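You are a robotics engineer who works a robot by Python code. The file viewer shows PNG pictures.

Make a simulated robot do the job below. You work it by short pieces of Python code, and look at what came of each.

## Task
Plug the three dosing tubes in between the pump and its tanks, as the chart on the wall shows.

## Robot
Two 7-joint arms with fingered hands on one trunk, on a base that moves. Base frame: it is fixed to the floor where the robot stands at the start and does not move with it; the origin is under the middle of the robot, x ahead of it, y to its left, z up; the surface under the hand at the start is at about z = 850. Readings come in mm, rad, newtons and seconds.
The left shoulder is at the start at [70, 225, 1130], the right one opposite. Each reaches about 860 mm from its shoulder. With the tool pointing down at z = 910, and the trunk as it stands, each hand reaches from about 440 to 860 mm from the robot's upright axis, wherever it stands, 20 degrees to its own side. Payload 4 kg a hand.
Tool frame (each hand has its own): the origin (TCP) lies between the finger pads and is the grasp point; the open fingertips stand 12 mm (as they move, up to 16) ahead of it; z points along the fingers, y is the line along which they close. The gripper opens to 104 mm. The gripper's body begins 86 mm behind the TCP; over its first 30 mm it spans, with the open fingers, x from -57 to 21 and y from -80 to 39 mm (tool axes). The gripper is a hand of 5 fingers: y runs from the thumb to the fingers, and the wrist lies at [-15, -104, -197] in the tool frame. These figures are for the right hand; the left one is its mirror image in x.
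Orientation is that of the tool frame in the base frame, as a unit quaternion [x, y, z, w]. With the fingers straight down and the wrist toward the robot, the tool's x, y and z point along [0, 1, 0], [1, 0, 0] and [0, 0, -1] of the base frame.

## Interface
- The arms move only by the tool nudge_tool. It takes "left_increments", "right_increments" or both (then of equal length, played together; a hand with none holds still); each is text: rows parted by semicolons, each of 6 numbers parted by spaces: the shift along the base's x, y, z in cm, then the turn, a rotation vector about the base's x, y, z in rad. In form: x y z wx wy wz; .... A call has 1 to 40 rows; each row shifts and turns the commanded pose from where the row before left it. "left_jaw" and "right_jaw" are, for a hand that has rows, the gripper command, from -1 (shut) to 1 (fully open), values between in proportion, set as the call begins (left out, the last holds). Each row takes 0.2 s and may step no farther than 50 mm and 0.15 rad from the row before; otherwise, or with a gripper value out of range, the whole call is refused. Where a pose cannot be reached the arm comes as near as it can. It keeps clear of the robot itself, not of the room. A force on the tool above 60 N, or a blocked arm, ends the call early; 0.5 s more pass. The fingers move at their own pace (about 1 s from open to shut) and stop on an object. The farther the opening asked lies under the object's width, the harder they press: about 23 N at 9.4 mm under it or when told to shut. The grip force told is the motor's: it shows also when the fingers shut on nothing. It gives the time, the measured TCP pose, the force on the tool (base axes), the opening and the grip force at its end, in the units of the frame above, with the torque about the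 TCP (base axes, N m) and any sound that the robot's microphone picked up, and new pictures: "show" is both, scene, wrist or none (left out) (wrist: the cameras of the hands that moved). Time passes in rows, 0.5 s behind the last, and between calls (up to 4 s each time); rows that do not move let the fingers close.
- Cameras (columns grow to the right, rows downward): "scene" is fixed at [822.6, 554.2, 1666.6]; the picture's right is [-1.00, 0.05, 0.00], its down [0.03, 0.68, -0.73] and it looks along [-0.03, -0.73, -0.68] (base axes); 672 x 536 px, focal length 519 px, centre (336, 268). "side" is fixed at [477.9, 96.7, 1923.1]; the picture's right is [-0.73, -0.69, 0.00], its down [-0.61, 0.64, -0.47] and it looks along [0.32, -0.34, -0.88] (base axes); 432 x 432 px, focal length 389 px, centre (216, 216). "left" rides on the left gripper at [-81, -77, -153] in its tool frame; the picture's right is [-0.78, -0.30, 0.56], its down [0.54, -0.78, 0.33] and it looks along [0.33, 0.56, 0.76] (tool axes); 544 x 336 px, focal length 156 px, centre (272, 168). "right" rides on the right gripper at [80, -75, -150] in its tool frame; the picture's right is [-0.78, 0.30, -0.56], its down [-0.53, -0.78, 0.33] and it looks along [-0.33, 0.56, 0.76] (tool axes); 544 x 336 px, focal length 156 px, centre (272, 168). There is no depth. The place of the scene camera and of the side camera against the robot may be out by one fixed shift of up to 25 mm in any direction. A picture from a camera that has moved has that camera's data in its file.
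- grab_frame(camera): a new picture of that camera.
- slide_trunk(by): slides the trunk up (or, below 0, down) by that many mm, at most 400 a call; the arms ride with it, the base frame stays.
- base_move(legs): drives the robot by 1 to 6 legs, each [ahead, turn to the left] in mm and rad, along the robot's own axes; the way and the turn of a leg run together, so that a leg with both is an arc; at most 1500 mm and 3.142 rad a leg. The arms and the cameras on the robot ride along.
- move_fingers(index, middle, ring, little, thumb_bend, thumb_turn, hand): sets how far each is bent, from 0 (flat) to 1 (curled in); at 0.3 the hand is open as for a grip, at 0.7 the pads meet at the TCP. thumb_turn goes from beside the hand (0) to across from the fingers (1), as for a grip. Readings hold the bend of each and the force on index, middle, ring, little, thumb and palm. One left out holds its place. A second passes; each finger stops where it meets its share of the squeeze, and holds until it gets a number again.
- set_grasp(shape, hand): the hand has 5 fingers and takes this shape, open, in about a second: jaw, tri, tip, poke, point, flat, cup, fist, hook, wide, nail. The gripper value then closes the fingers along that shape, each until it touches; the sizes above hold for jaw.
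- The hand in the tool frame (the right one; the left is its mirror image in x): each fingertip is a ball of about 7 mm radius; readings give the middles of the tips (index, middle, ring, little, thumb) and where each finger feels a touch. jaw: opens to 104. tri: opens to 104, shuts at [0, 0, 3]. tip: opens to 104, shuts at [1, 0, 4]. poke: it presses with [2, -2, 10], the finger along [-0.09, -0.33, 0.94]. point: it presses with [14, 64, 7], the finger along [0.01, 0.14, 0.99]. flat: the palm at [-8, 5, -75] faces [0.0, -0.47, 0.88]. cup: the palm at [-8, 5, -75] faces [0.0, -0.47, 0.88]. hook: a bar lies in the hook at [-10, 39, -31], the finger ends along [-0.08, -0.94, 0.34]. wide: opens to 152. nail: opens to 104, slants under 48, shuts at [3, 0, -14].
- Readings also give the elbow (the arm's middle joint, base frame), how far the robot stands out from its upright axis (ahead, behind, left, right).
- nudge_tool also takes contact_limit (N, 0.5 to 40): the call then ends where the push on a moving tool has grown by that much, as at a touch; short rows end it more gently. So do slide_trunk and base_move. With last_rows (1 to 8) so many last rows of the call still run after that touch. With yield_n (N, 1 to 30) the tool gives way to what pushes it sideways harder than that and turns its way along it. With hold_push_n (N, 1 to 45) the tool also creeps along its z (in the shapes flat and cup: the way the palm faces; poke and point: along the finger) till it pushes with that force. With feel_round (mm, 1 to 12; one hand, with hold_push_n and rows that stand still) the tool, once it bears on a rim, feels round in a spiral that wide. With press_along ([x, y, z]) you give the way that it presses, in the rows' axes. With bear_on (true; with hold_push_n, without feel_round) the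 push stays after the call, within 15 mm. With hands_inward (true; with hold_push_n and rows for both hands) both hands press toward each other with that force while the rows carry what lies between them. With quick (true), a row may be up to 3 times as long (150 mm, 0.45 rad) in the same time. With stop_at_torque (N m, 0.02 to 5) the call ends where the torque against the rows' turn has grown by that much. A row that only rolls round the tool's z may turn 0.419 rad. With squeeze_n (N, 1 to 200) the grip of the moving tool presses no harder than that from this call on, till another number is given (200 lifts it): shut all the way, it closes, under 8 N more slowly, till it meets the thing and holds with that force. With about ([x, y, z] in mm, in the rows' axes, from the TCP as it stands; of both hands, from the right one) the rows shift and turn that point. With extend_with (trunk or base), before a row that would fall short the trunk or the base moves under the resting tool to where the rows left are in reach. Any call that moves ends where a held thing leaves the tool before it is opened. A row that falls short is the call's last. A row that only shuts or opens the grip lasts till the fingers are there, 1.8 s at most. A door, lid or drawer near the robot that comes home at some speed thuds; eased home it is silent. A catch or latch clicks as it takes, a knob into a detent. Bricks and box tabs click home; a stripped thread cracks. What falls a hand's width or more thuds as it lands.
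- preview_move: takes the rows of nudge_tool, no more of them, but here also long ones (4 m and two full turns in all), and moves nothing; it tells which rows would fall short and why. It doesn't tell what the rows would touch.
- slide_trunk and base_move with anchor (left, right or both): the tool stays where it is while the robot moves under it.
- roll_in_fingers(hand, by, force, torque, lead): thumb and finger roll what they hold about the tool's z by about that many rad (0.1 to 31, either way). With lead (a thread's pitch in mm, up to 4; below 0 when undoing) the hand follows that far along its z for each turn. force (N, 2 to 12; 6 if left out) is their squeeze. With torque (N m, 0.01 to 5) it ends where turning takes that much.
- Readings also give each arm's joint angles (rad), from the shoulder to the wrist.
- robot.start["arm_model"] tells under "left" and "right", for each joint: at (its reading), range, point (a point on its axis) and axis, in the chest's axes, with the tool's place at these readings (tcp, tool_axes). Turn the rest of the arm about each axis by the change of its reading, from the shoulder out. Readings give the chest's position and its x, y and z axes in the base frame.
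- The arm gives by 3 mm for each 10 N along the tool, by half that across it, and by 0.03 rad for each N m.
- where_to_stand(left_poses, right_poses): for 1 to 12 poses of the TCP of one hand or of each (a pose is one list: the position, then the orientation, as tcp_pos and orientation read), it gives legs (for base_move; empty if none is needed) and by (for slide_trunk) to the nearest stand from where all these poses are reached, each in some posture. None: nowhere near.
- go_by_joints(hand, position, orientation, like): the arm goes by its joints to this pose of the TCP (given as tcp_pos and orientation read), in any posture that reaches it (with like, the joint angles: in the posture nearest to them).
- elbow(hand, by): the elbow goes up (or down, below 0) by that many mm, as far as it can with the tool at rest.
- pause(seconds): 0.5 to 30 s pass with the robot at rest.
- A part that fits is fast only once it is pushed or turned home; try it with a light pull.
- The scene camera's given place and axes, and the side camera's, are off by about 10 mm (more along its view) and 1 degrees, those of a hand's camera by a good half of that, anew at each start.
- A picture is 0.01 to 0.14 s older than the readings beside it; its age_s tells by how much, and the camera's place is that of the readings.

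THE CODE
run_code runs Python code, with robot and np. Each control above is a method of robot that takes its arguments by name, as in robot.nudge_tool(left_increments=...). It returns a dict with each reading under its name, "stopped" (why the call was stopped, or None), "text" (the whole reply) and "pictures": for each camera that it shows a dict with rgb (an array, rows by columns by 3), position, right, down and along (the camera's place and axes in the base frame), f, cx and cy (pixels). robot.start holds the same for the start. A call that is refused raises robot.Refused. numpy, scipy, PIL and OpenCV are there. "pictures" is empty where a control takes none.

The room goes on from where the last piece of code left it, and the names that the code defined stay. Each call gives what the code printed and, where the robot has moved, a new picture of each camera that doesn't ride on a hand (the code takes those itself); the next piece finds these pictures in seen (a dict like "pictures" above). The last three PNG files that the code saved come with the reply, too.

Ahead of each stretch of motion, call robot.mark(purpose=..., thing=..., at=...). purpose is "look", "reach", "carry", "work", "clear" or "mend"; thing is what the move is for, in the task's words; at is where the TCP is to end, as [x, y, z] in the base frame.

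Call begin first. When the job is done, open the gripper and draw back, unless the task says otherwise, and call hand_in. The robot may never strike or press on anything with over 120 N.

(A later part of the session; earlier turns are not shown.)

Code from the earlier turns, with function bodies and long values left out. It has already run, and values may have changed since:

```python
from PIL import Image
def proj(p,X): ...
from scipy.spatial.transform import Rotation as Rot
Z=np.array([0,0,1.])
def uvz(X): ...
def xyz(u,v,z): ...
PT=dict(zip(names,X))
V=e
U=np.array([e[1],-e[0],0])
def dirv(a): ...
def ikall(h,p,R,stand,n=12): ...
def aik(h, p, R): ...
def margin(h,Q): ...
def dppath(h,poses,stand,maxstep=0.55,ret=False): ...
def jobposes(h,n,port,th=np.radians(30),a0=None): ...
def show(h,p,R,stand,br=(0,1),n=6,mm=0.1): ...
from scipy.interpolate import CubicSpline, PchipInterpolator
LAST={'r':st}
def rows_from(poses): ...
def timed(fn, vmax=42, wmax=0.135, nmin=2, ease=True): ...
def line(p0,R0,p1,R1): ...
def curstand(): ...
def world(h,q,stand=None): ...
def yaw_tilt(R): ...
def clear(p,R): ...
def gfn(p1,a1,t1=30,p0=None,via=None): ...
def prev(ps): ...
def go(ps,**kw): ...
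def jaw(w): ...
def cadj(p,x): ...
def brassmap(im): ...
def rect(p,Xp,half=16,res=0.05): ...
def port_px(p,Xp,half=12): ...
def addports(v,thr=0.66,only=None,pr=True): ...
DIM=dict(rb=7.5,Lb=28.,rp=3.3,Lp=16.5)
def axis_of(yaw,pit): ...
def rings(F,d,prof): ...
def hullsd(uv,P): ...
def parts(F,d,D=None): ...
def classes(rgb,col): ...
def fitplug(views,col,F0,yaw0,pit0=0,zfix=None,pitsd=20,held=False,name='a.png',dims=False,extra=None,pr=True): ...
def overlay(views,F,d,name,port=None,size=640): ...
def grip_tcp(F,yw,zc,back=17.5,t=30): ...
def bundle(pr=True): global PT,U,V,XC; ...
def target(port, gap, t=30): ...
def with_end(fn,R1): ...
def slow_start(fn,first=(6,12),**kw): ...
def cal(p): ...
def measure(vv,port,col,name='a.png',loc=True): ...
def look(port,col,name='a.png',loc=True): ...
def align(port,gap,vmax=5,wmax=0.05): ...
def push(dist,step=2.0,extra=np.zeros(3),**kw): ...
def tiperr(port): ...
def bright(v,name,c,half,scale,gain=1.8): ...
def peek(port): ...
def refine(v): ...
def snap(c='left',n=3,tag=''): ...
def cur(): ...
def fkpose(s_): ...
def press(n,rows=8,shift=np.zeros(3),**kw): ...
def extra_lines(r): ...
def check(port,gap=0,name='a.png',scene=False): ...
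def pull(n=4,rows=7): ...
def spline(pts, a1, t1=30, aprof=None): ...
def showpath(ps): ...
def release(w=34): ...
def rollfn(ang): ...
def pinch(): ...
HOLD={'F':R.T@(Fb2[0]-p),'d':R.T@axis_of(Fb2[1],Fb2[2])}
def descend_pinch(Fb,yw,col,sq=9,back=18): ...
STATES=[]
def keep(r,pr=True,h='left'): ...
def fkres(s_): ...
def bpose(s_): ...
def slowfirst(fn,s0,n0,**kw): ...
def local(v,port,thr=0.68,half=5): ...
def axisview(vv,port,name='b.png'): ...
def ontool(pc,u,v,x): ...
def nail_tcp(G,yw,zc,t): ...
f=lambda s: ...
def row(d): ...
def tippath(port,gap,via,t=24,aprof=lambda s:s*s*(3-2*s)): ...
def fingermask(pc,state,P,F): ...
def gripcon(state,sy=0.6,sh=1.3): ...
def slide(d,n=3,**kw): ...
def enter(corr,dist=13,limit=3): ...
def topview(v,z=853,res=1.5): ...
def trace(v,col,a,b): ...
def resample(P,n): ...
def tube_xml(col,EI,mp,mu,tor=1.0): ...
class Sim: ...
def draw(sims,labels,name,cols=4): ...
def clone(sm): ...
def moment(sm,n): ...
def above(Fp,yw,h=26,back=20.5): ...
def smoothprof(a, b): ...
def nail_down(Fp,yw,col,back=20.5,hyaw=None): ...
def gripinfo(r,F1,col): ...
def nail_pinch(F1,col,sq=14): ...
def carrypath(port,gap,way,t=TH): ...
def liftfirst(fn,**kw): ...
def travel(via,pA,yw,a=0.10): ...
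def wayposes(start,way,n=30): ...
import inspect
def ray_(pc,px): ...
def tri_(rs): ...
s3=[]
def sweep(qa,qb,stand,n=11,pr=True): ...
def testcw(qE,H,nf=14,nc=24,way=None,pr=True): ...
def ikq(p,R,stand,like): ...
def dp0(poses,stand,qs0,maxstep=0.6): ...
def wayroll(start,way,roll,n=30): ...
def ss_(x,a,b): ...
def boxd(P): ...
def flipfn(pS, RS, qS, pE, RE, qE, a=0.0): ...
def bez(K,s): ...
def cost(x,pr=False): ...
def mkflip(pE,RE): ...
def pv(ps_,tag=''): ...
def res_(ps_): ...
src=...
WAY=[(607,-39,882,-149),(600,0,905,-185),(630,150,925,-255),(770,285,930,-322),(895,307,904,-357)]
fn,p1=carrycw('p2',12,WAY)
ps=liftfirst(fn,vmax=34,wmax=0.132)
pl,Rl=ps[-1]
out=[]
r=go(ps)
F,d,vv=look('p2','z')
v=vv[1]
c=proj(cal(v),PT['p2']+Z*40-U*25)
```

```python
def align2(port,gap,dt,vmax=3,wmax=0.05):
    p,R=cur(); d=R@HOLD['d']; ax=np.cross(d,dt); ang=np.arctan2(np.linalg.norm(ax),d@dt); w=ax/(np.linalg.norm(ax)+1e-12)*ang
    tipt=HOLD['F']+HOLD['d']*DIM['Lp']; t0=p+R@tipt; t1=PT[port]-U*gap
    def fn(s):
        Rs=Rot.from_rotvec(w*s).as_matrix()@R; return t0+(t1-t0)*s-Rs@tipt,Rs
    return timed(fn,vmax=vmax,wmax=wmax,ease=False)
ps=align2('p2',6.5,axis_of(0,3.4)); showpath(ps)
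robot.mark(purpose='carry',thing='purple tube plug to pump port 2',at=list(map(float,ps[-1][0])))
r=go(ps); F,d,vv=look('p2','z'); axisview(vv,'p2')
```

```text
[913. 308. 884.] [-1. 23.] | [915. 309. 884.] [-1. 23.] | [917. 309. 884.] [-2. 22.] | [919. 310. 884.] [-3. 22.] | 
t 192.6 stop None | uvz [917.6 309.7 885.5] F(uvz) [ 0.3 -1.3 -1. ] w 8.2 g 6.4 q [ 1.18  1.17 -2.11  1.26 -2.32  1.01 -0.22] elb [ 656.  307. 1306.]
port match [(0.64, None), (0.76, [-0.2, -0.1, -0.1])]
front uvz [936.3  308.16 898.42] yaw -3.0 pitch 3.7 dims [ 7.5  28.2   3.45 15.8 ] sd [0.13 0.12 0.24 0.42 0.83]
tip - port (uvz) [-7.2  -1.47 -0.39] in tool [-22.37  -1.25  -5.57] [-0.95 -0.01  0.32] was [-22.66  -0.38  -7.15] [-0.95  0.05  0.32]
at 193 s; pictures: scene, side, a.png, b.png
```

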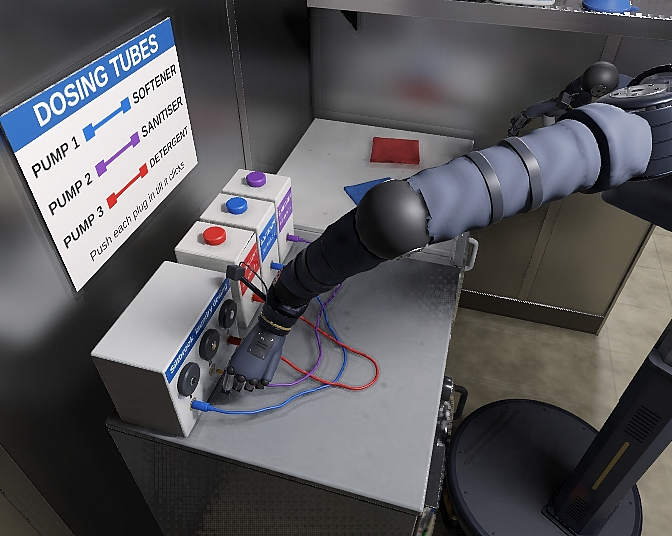

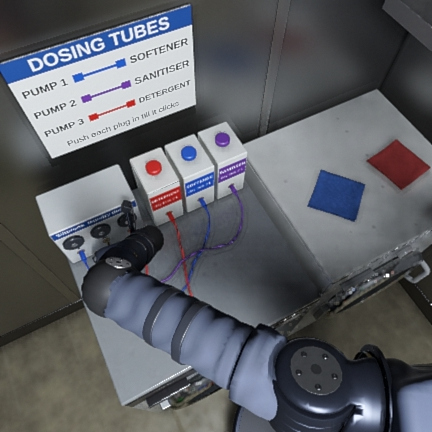

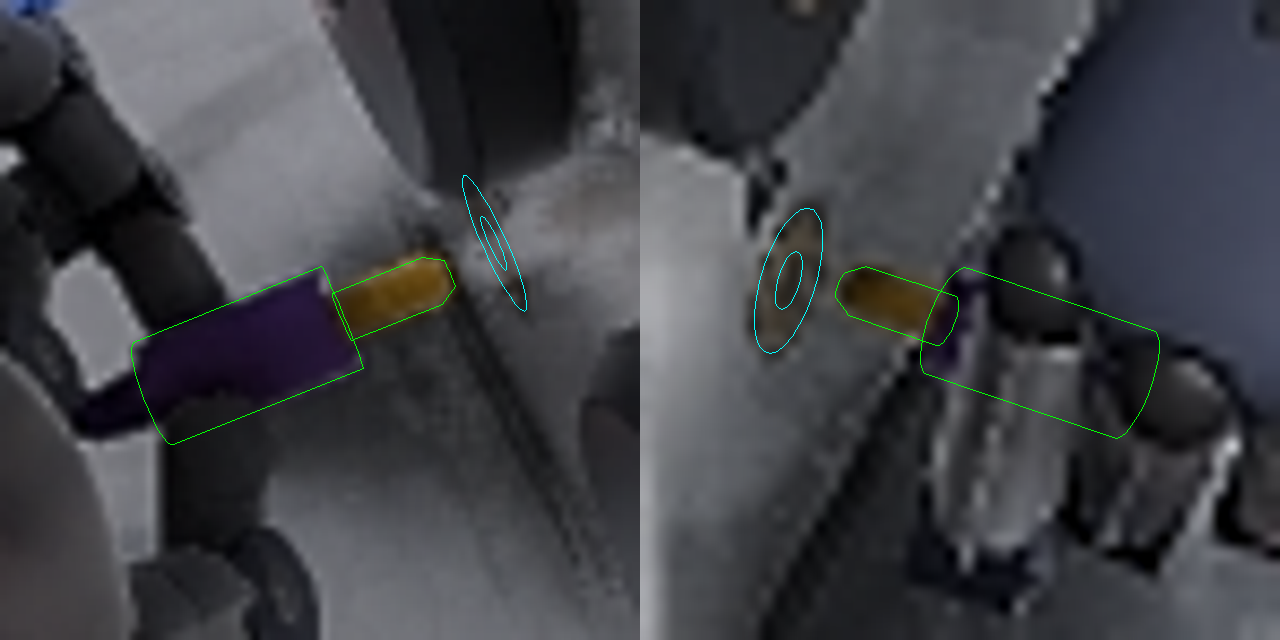

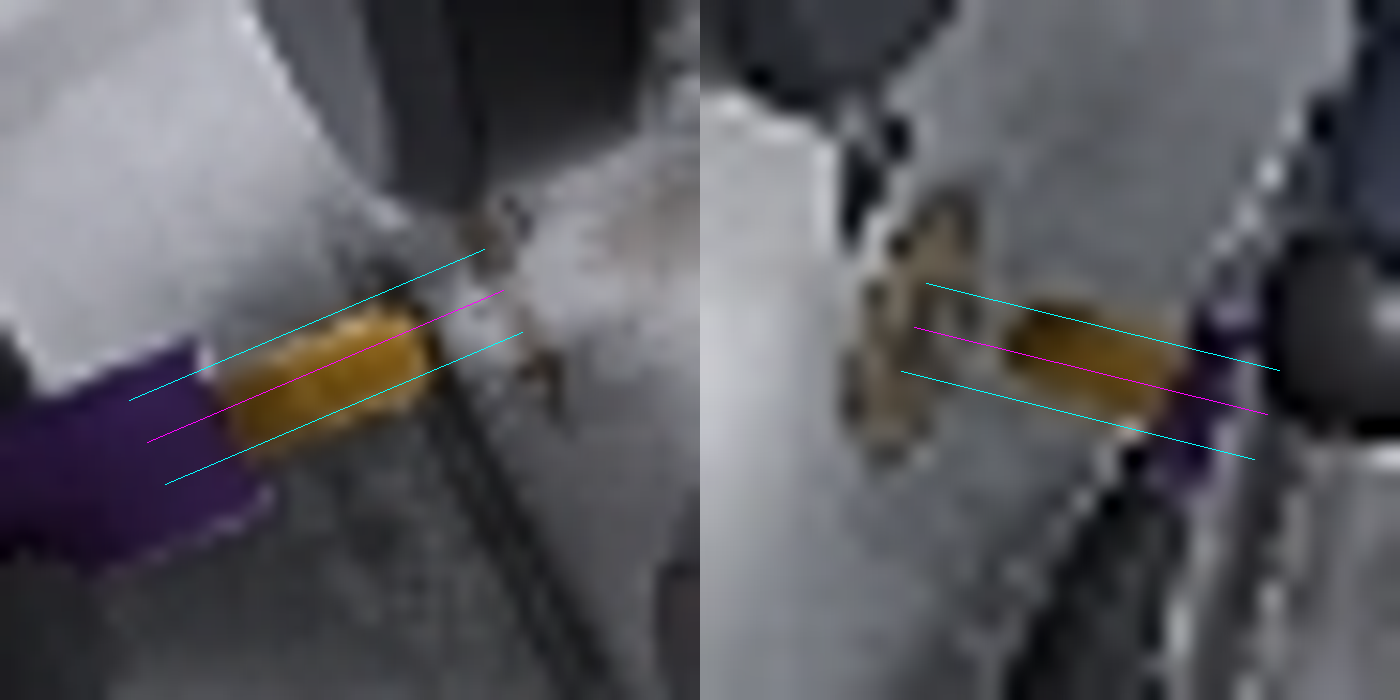

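```python
vv=[snap('left',n=6,tag='at p2'),snap('scene',n=6,tag='at p2')]
F,d=measure(vv,'p2','z','a.png'); axisview(vv,'p2')
```

```text
port match [(0.64, None), (0.76, [-0.2, -0.1, -0.1])]
front uvz [936.28 308.15 898.42] yaw -3.0 pitch 3.7 dims [ 7.5  28.2   3.45 15.8 ] sd [0.13 0.12 0.24 0.42 0.83]
tip - port (uvz) [-7.22 -1.48 -0.39] in tool [-22.36  -1.26  -5.57] [-0.95 -0.01  0.31] was [-22.37  -1.25  -5.57] [-0.95 -0.01  0.32]
at 193 s; pictures: a.png, b.png
```

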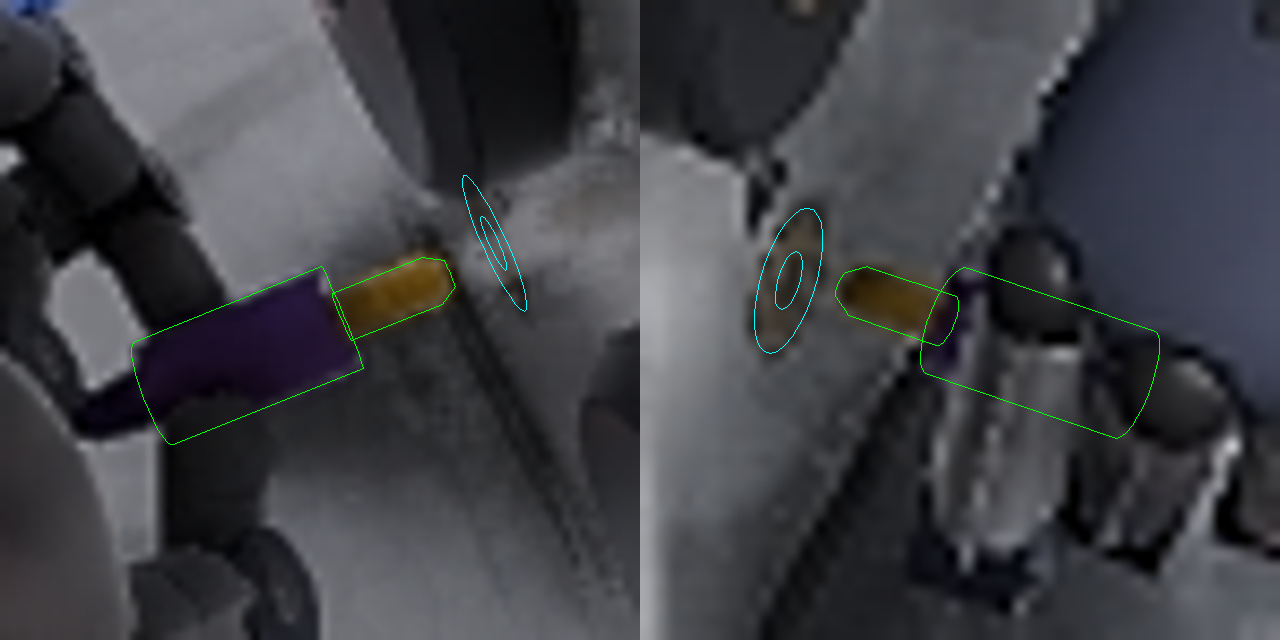

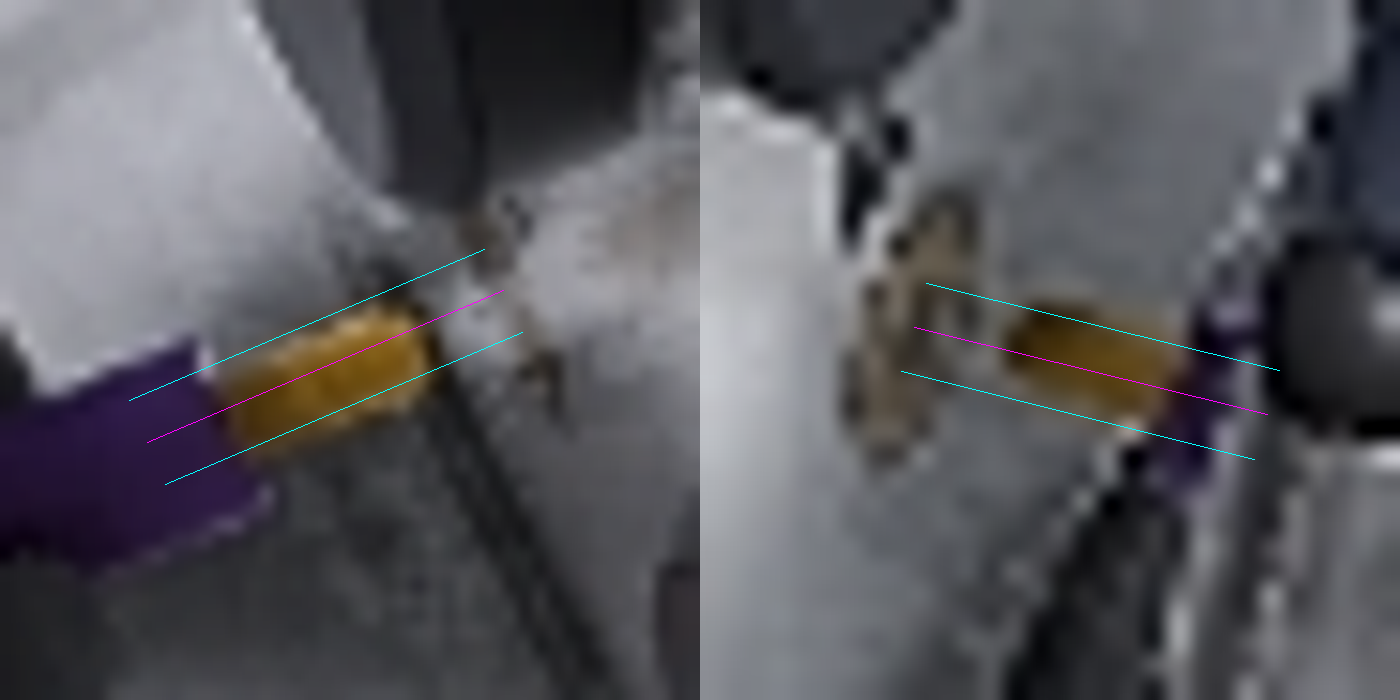

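```python
robot.mark(purpose='work',thing='push the purple plug into pump port 2',at=list(map(float,cur()[0]+U*23)))
r=enter(V*0.7,7.2+8)
F,d,vv=look('p2','z',loc=False)
```

```text
t 195.1 stop stopped in row 9 (left hand): the force on the tool changed by as much as was asked; the commanded pose now lies on the row's line, as far along as the tool got | uvz [932.1 310.8 886.4] F(uvz) [-0.7  0.7 -0.2] w 8.3 g 12.1 q [ 1.18  1.15 -2.1   1.2  -2.29  0.99 -0.26] elb [ 656.  304. 1300.]
   moved [13.92  0.59  1.45] [931.66 310.77 886.3 ] [-3.3, 9.5, -12.8] [-2.5, -13.1, -15.9] [12.0, 0.0, 0.1, 0.0, 11.2, 0.0] [[-3.0, 5.7, -13.9], None, None, None, [-2.0, -8.3, -15.2]]
   >> ["stopped in row 9 (left hand): the force on the tool changed by as much as was asked; the commanded pose now lies on the row's line, as far along as the tool got"]
front uvz [948.09 309.35 898.25] yaw 0.0 pitch -3.6 dims [ 7.5  28.2   3.45 15.8 ] sd [0.13 0.14 0.26 0.46 0.87]
tip - port (uvz) [ 4.61  0.54 -2.59] in tool [-19.77  -0.77  -4.86] [-0.9   0.04  0.43] was [-22.36  -1.26  -5.57] [-0.95 -0.01  0.31]
at 195 s; pictures: scene, side, a.png
```

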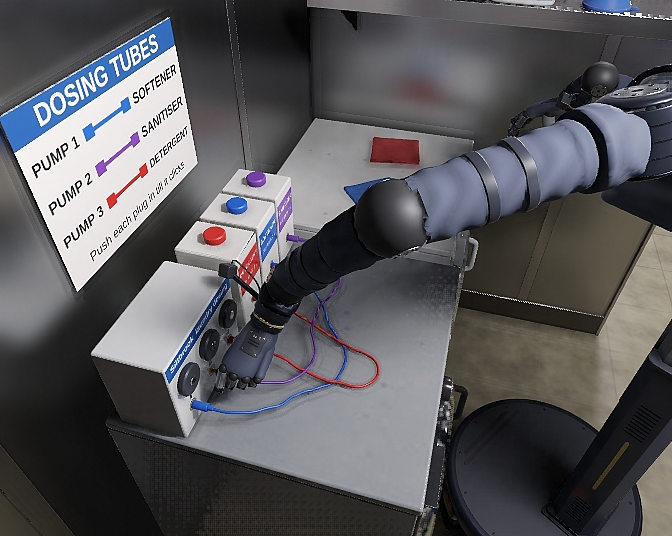

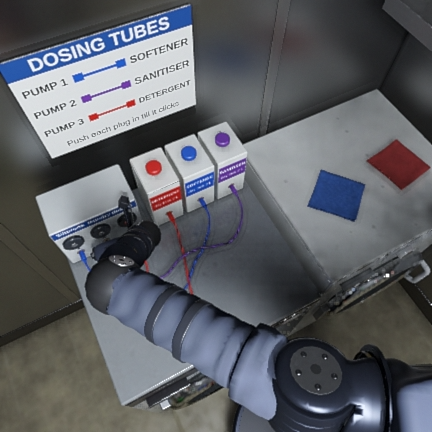

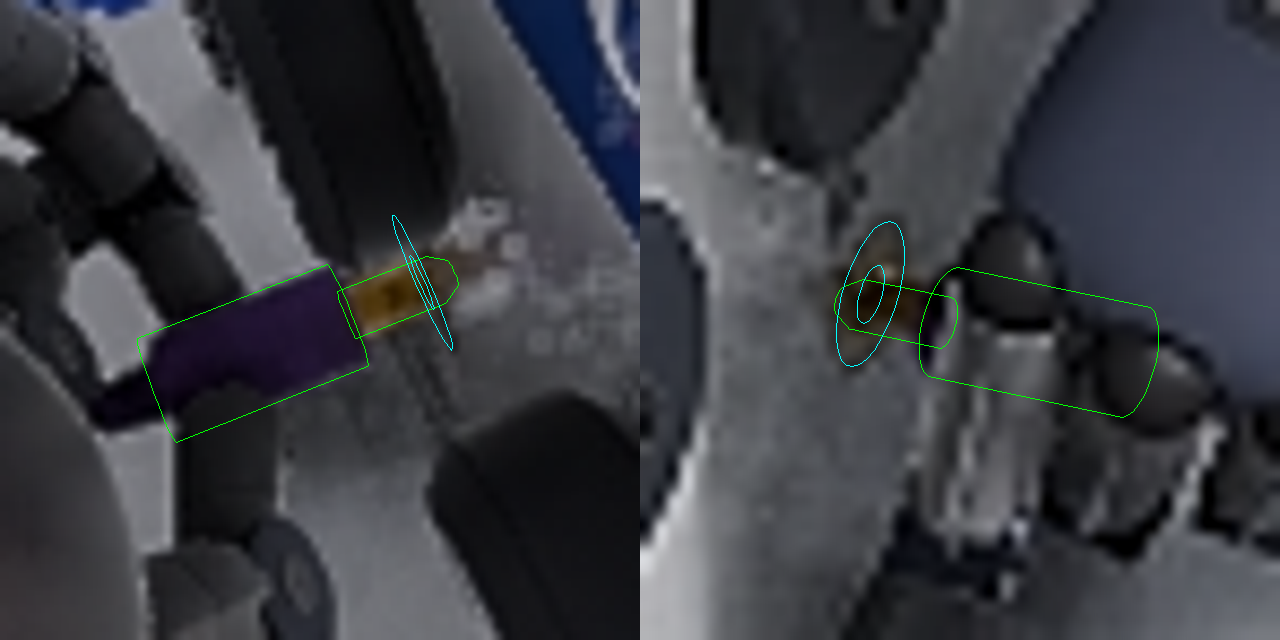

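```python
robot.mark(purpose='work',thing='press the purple plug home in pump port 2',at=list(map(float,cur()[0]+U*12)))
r=press(20,rows=10,shift=-Z*0.5,squeeze_n=22)
if 'snap' in r['text']:
    robot.mark(purpose='work',thing='light check pull on the purple plug',at=list(map(float,cur()[0])))
    r=pull()
vs=snap('scene'); vl=snap('left')
c=proj(cal(vs),PT['p2']); Image.fromarray(np.clip(vs['rgb']*1.4,0,255).astype(np.uint8)).crop((int(c[0])-45,int(c[1])-45,int(c[0])+45,int(c[1])+45)).resize((720,720),Image.BICUBIC).save('a.png')
Image.fromarray(np.clip(vl['rgb']*1.3,0,255).astype(np.uint8)).resize((1360,840),Image.BICUBIC).save('b.png')
```

```text
t 197.3 stop None | uvz [938.9 312.3 887.3] F(uvz) [-19.2   0.    0.5] w 8.3 g 21.7 q [ 1.17  1.11 -2.09  1.13 -2.25  0.97 -0.3 ] elb [ 662.  295. 1297.]
    [939.5  312.22 887.57] tq [ 0.   -0.25  0.1 ] [-4.5, 9.3, -14.3] [0.2, -13.3, -15.8] [21.3, 0.0, 0.1, 0.0, 22.1, 0.0] [[-3.4, 5.8, -14.3], None, None, None, [0.1, -8.1, -16.4]] None
   >> []
at 197 s; pictures: scene, side, a.png, b.png
```

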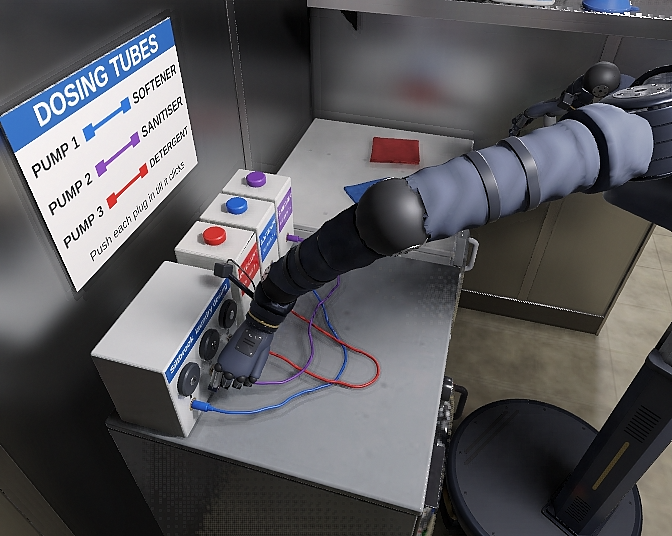

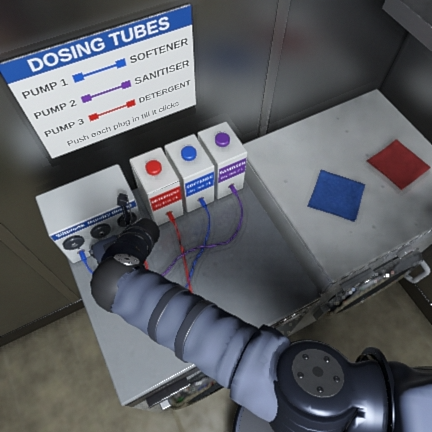

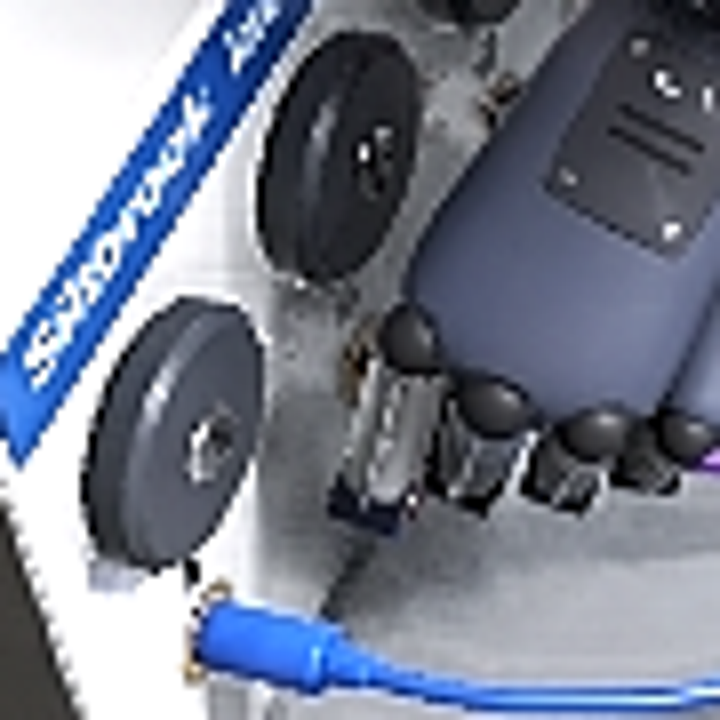

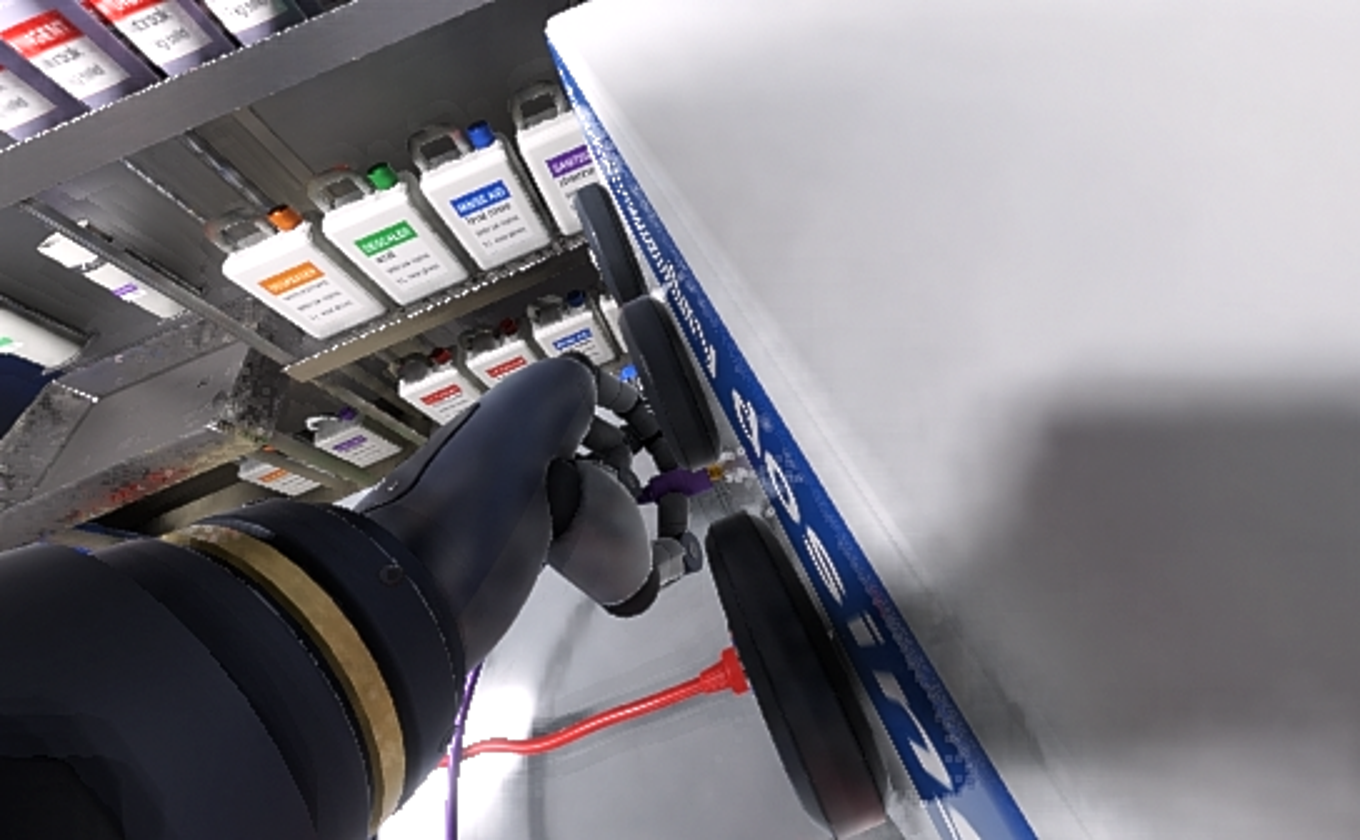

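```python
vl=snap('left',n=6); vs=snap('scene',n=6)
F,d=measure([vl,vs],'p2','z','a.png',loc=False)
pc=cal(vl); c=proj(pc,PT['p2']-U*12); h=26
Image.fromarray(np.clip(vl['rgb']*2.0,0,255).astype(np.uint8)).crop((int(c[0])-h,int(c[1])-h,int(c[0])+h,int(c[1])+h)).resize((832,832),Image.BICUBIC).save('b.png')
print(yaw_tilt(cur()[1]),uvz(cur()[0])); print(LAST['r']['text'][:900])
for s in STATES:
    if 'snap' in s['text']: print(s['time'],uvz(np.array(s['left_ft_torque'])),uvz(np.array(s['left_contact_force'])),s['left_fingertips'][0],s['left_fingertips'][4])
```

```text
front uvz [948.65 315.68 887.28] yaw 19.3 pitch -41.1 dims [ 7.5  28.2   3.45 15.8 ] sd [0.2  0.34 0.76 1.16 1.2 ]
tip - port (uvz) [  0.63  10.8  -22.96] in tool [-8.23  3.82  3.66] [-0.4   0.28  0.87] was [-19.77  -0.77  -4.86] [-0.9   0.04  0.43]
(np.float64(-2.2397196862293285), np.float64(22.214352544467125)) [939.5  312.22 887.57]
time: 197.3
left_tcp_pos: [989.4, -11.2, 887.3]
left_orientation: [0.181, 0.965, -0.037, 0.189]
left_contact_force: [-18.1, 6.3, 0.5]
left_ft_torque: [-0.08, -0.24, 0.1]
left_grip_width: 8.3
left_grasp_force: 21.7
left_shape: nail
left_bend: [0.75, 1.0, 1.0, 1.0, 0.5, 1.0]
left_finger forces: [21.3, 0.0, 0.1, 0.0, 22.1, 0.0]
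left_fingertips: [[-4.5, 9.3, -14.3], [9.2, -2.3, -58.8], [24.7, -4.5, -66.8], [36.8, -6.7, -69.7], [0.2, -13.3, -15.8]]
left_touch: [[-3.4, 5.8, -14.3], -, -, -, [0.1, -8.1, -16.4]]
left_joint angles: [1.168, 1.115, -2.093, 1.131, -2.253, 0.972, -0.3]
left_elbow: [722.5, 63.0, 1296.6]
right_tcp_pos: [258.7, -574.5, 1035.1]
right_orientation: [0.945, 0.328, 0.001, 0.001]
right_contact_force: [0.2, -0.2, -0.2]
right_ft_torque: [-0.01, -0.02, 0.04]
right_grip_width: 103.7
right_grasp_force: 0.1
right_shape: jaw
right_bend: [0.3, 0.3, 0.3, 0.3, 0.3, 0.97]
right_finger f
46.6 [ 0.02 -0.05  0.17] [-19.39   0.08  -1.  ] [-1.5, 8.4, 3.9] [2.0, -8.1, 2.2]
87.7 [-0.02 -0.19  0.02] [-15.63   0.53   0.7 ] [-2.7, 10.4, -13.1] [-0.2, -12.2, -16.1]
113.8 [ 0.01 -0.22  0.05] [-17.48  -0.85   0.8 ] [-4.7, 10.5, -13.8] [-1.0, -12.2, -16.7]
139.3 [-0.01 -0.22  0.04] [-17.66   1.2    0.3 ] [-2.8, 9.6, -14.4] [-1.0, -12.5, -15.7]
168.2 [-0.04 -0.26  0.06] [-17.55   2.72  -0.6 ] [-4.1, 11.2, -15.3] [-0.9, -11.8, -16.5]
at 197 s; pictures: a.png, b.png
```

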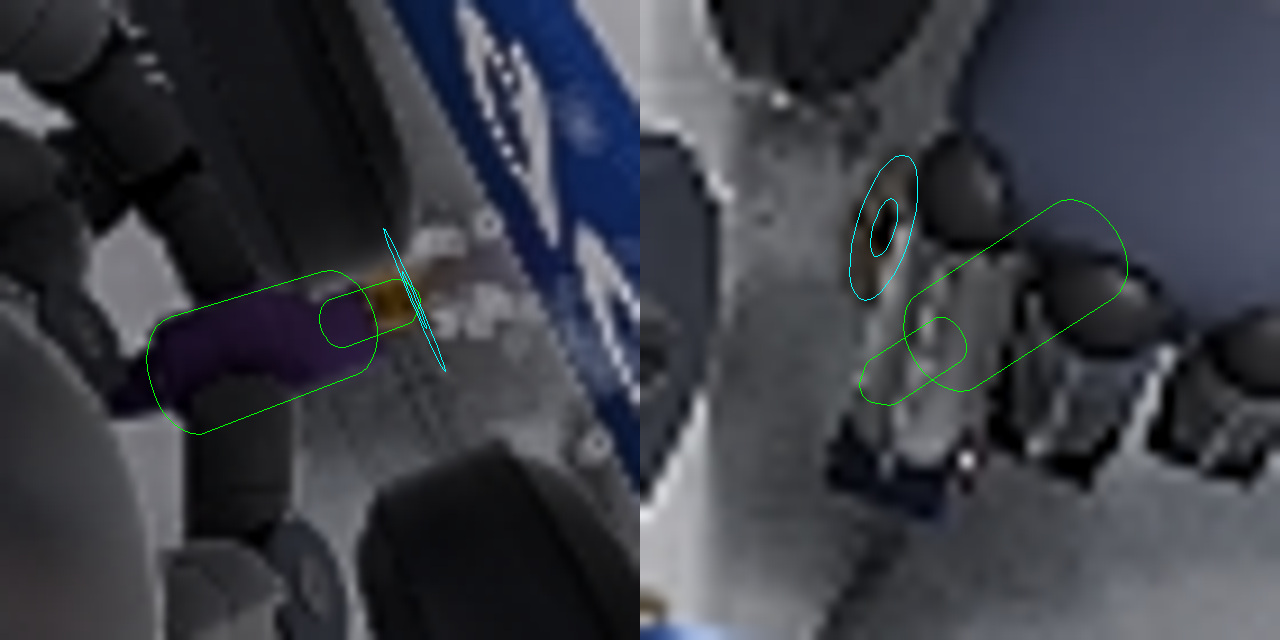

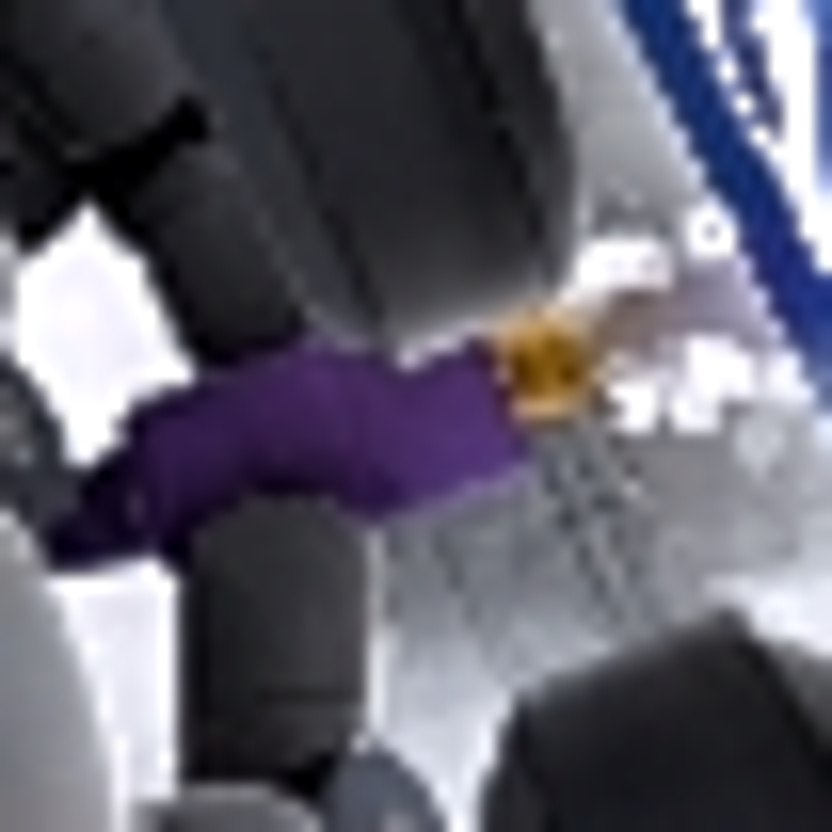

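```python
robot.mark(purpose='work',thing='press the purple plug home in pump port 2',at=list(map(float,cur()[0]+U*6-V*2.4-Z*1.4)))
r=press(24,rows=6,shift=-V*2.4-Z*1.4,squeeze_n=26)
if 'snap' in r['text']:
    robot.mark(purpose='work',thing='light check pull on the purple plug',at=list(map(float,cur()[0])))
    r=pull()
vl=snap('left',n=5); pc=cal(vl); c=proj(pc,PT['p2']-U*12); h=26
Image.fromarray(np.clip(vl['rgb']*2.0,0,255).astype(np.uint8)).crop((int(c[0])-h,int(c[1])-h,int(c[0])+h,int(c[1])+h)).resize((832,832),Image.BICUBIC).save('b.png')
```

```text
t 198.7 stop None | uvz [940.7 312.2 885.6] F(uvz) [-23.7   1.6   1.2] w 8.6 g 23.2 q [ 1.16  1.11 -2.09  1.11 -2.25  0.97 -0.3 ] elb [ 660.  292. 1293.]
    [939.74 312.68 886.91] tq [ 0.01 -0.36  0.11] [-4.5, 9.3, -14.3] [1.5, -13.2, -16.5] [22.9, 0.0, 0.1, 0.0, 23.3, 0.0] [[-3.9, 6.5, -13.8], None, None, None, [-0.5, -7.1, -15.7]] None
   >> []
at 199 s; pictures: scene, side, b.png
```

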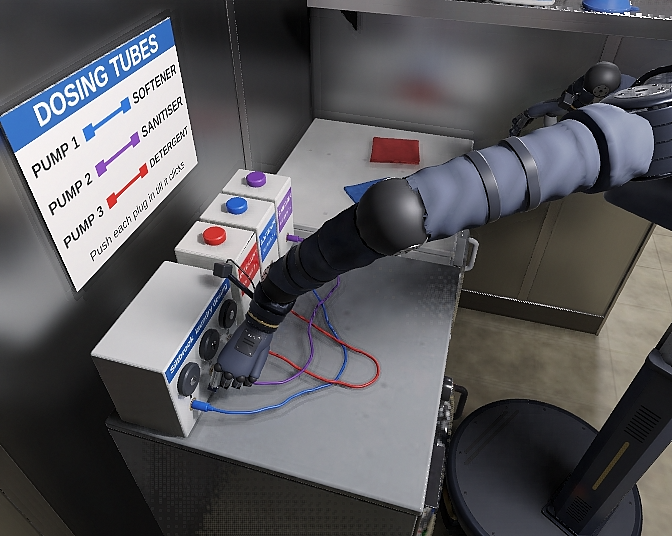

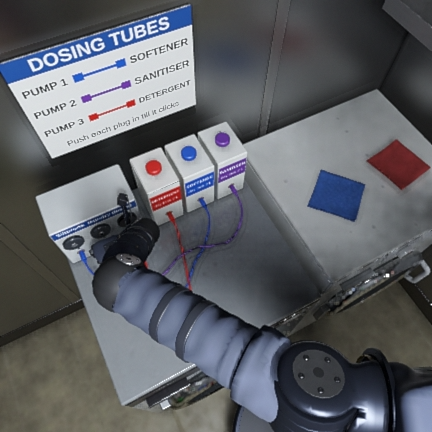

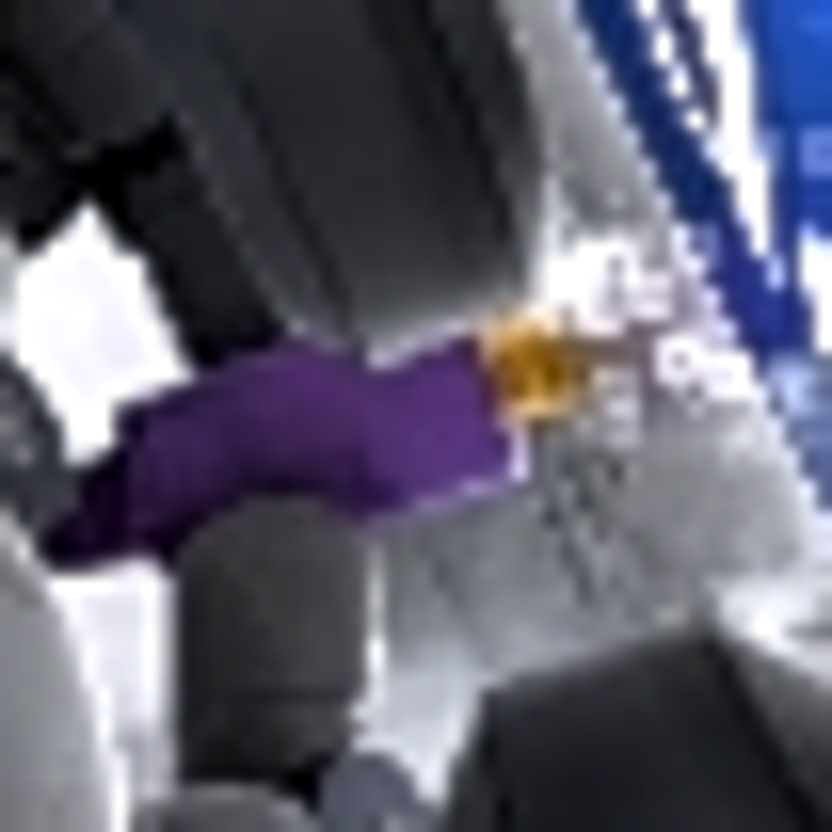

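```python
robot.mark(purpose='work',thing='straighten the purple plug and press it home in pump port 2',at=list(map(float,cur()[0]+U*5-V*2.5)))
d_=-V*2.5/5/10
rows=['%.4f %.4f 0 0 0 %.4f'%(d_[0],d_[1],0.11/5)]*5+['0 0 0 0 0 0']*4
r=keep(robot.nudge_tool(left_increments='; '.join(rows),hold_push_n=20,press_along=list(map(float,U)),squeeze_n=22))
print(uvz(cur()[0]),yaw_tilt(cur()[1]),'tq',uvz(np.array(r['left_ft_torque'])),r['left_fingertips'][0],r['left_fingertips'][4],r['left_finger forces'],r.get('left_touch'),uvz(np.array(r['left_mean force']))); extra_lines(r)
if 'snap' in r['text']:
    robot.mark(purpose='work',thing='light check pull on the purple plug',at=list(map(float,cur()[0])))
    r=pull()
vl=snap('left',n=5); pc=cal(vl); c=proj(pc,PT['p2']-U*12); h=26
Image.fromarray(np.clip(vl['rgb']*2.0,0,255).astype(np.uint8)).crop((int(c[0])-h,int(c[1])-h,int(c[0])+h,int(c[1])+h)).resize((832,832),Image.BICUBIC).save('a.png')
axisview([vl],'p2')
```

```text
t 200.7 stop None | uvz [946.5 310.1 885.2] F(uvz) [-19.4   4.4   2.2] w 8.4 g 22.5 q [ 1.15  1.05 -2.06  1.03 -2.15  1.03 -0.3 ] elb [ 669.  277. 1286.]
[945.66 311.4  886.08] (np.float64(4.2467916482056225), np.float64(22.20867164271709)) tq [-0.04 -0.27  0.08] [-4.5, 9.3, -14.3] [0.1, -11.4, -15.5] [24.6, 0.0, 0.1, 0.0, 21.5, 0.0] [[-4.1, 6.6, -13.6], None, None, None, [-0.2, -8.0, -16.5]] [-18.18   3.53   1.75]
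   >> ['heard: snap']
t 202.3 stop None | uvz [941.7 308.8 884.2] F(uvz) [6.  5.4 0.7] w 8.0 g 21.9 q [ 1.16  1.08 -2.06  1.09 -2.18  1.04 -0.27] elb [ 664.  282. 1293.]
   pull: moved -4.0 [941.71 308.11 884.58] mean [0.62 4.8  1.37]
   >> []
at 202 s; pictures: scene, side, a.png, b.png
```

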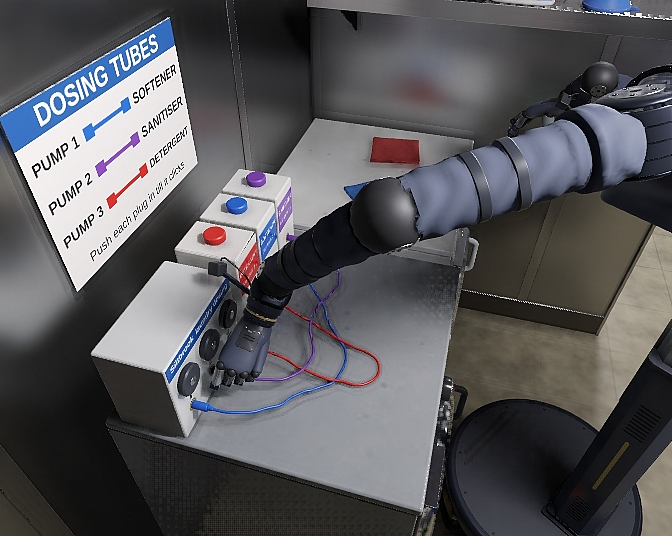

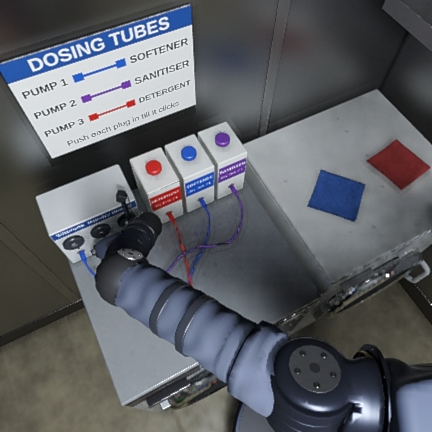

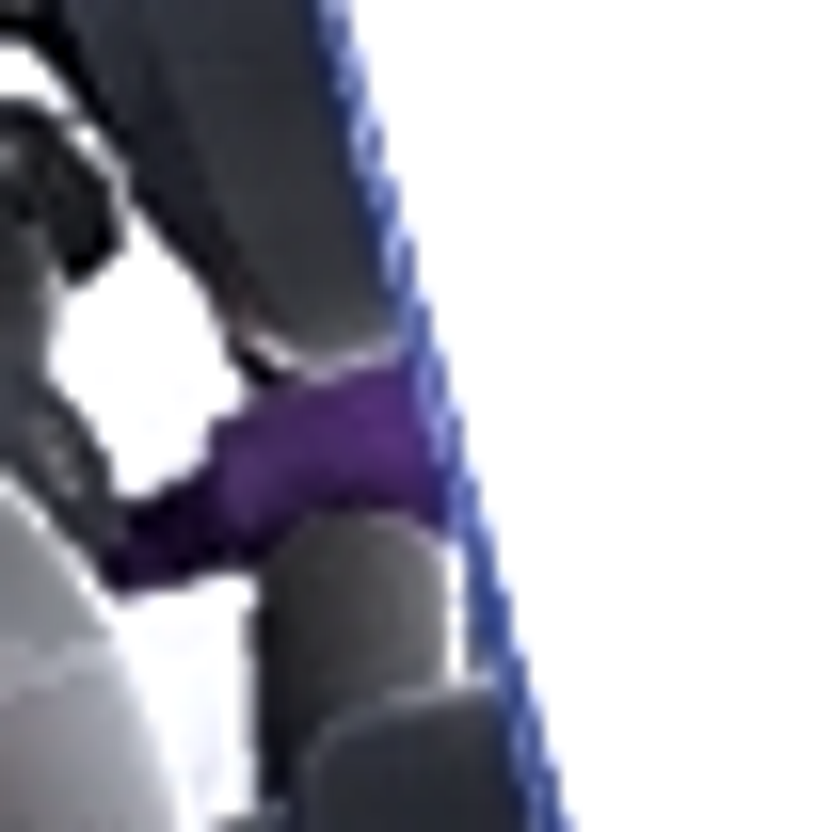

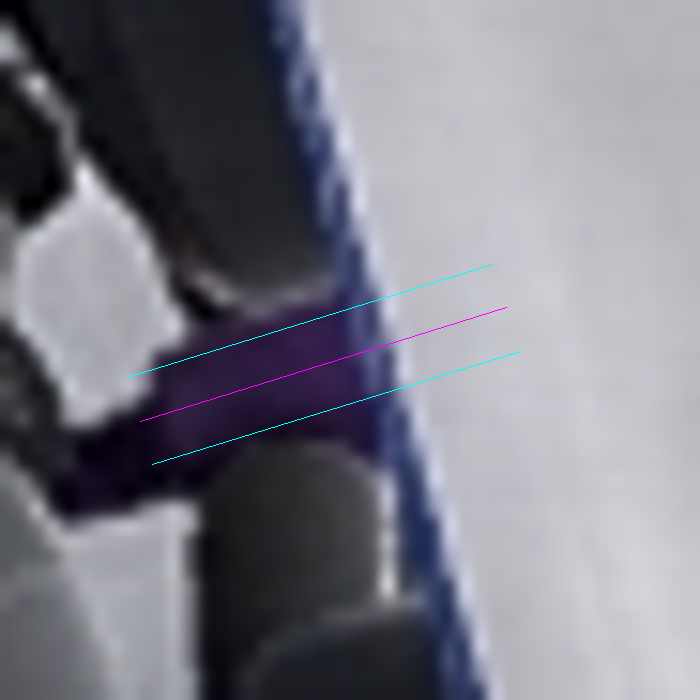

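```python
pend=xyz(770,290,1030)
robot.mark(purpose='clear',thing='purple tube plug in pump port 2',at=list(map(float,pend)))
release(27)
p,R=cur()
cs=CubicSpline([0,0.2,0.5,1],[p,p-U*19+Z*26,p-U*65+Z*65-V*3,pend],bc_type='natural')
pa=[(cs(s),R) for s in (0,0.06,0.18,0.33,0.46)]
r=go(pa)
pb=[(cs(s),R) for s in (0.46,0.56,0.70,0.84,0.95,1.0)]
r=go(pb,left_jaw=1); extra_lines(r)
vs=snap('scene',n=5); vd=snap('side',n=5); vl=snap('left',n=5)
Image.fromarray(np.clip(vs['rgb']*1.25,0,255).astype(np.uint8)).crop((80,150,420,450)).resize((1360,1200),Image.BICUBIC).save('a.png')
Image.fromarray(np.clip(vl['rgb']*1.25,0,255).astype(np.uint8)).resize((1360,840),Image.BICUBIC).save('b.png')
Image.fromarray(np.clip(vd['rgb']*1.2,0,255).astype(np.uint8)).crop((20,100,300,340)).resize((1260,1080),Image.BICUBIC).save('c.png')
```

```text
t 205.1 stop None | uvz [941.1 307.7 887.3] F(uvz) [-0.3 -0.4 -0.8] w 27.8 g 0.0 q [ 1.16  1.08 -2.06  1.09 -2.18  1.04 -0.28] elb [ 666.  285. 1291.]
t 206.4 stop None | uvz [882.1 304.7 944.1] F(uvz) [ 0.4 -0.1 -0.2] w 27.8 g 0.1 q [ 1.3   1.33 -2.05  1.54 -2.33  1.26 -0.18] elb [ 634.  346. 1335.]
t 207.9 stop None | uvz [ 766.1  288.  1026.9] F(uvz) [ 0.9 -0.   0.3] w 99.4 g 0.1 q [ 1.36  1.66 -1.97  2.14 -2.43  1.6  -0.11] elb [ 558.  413. 1364.]
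   >> []
at 208 s; pictures: scene, side, a.png, b.png, c.png
```

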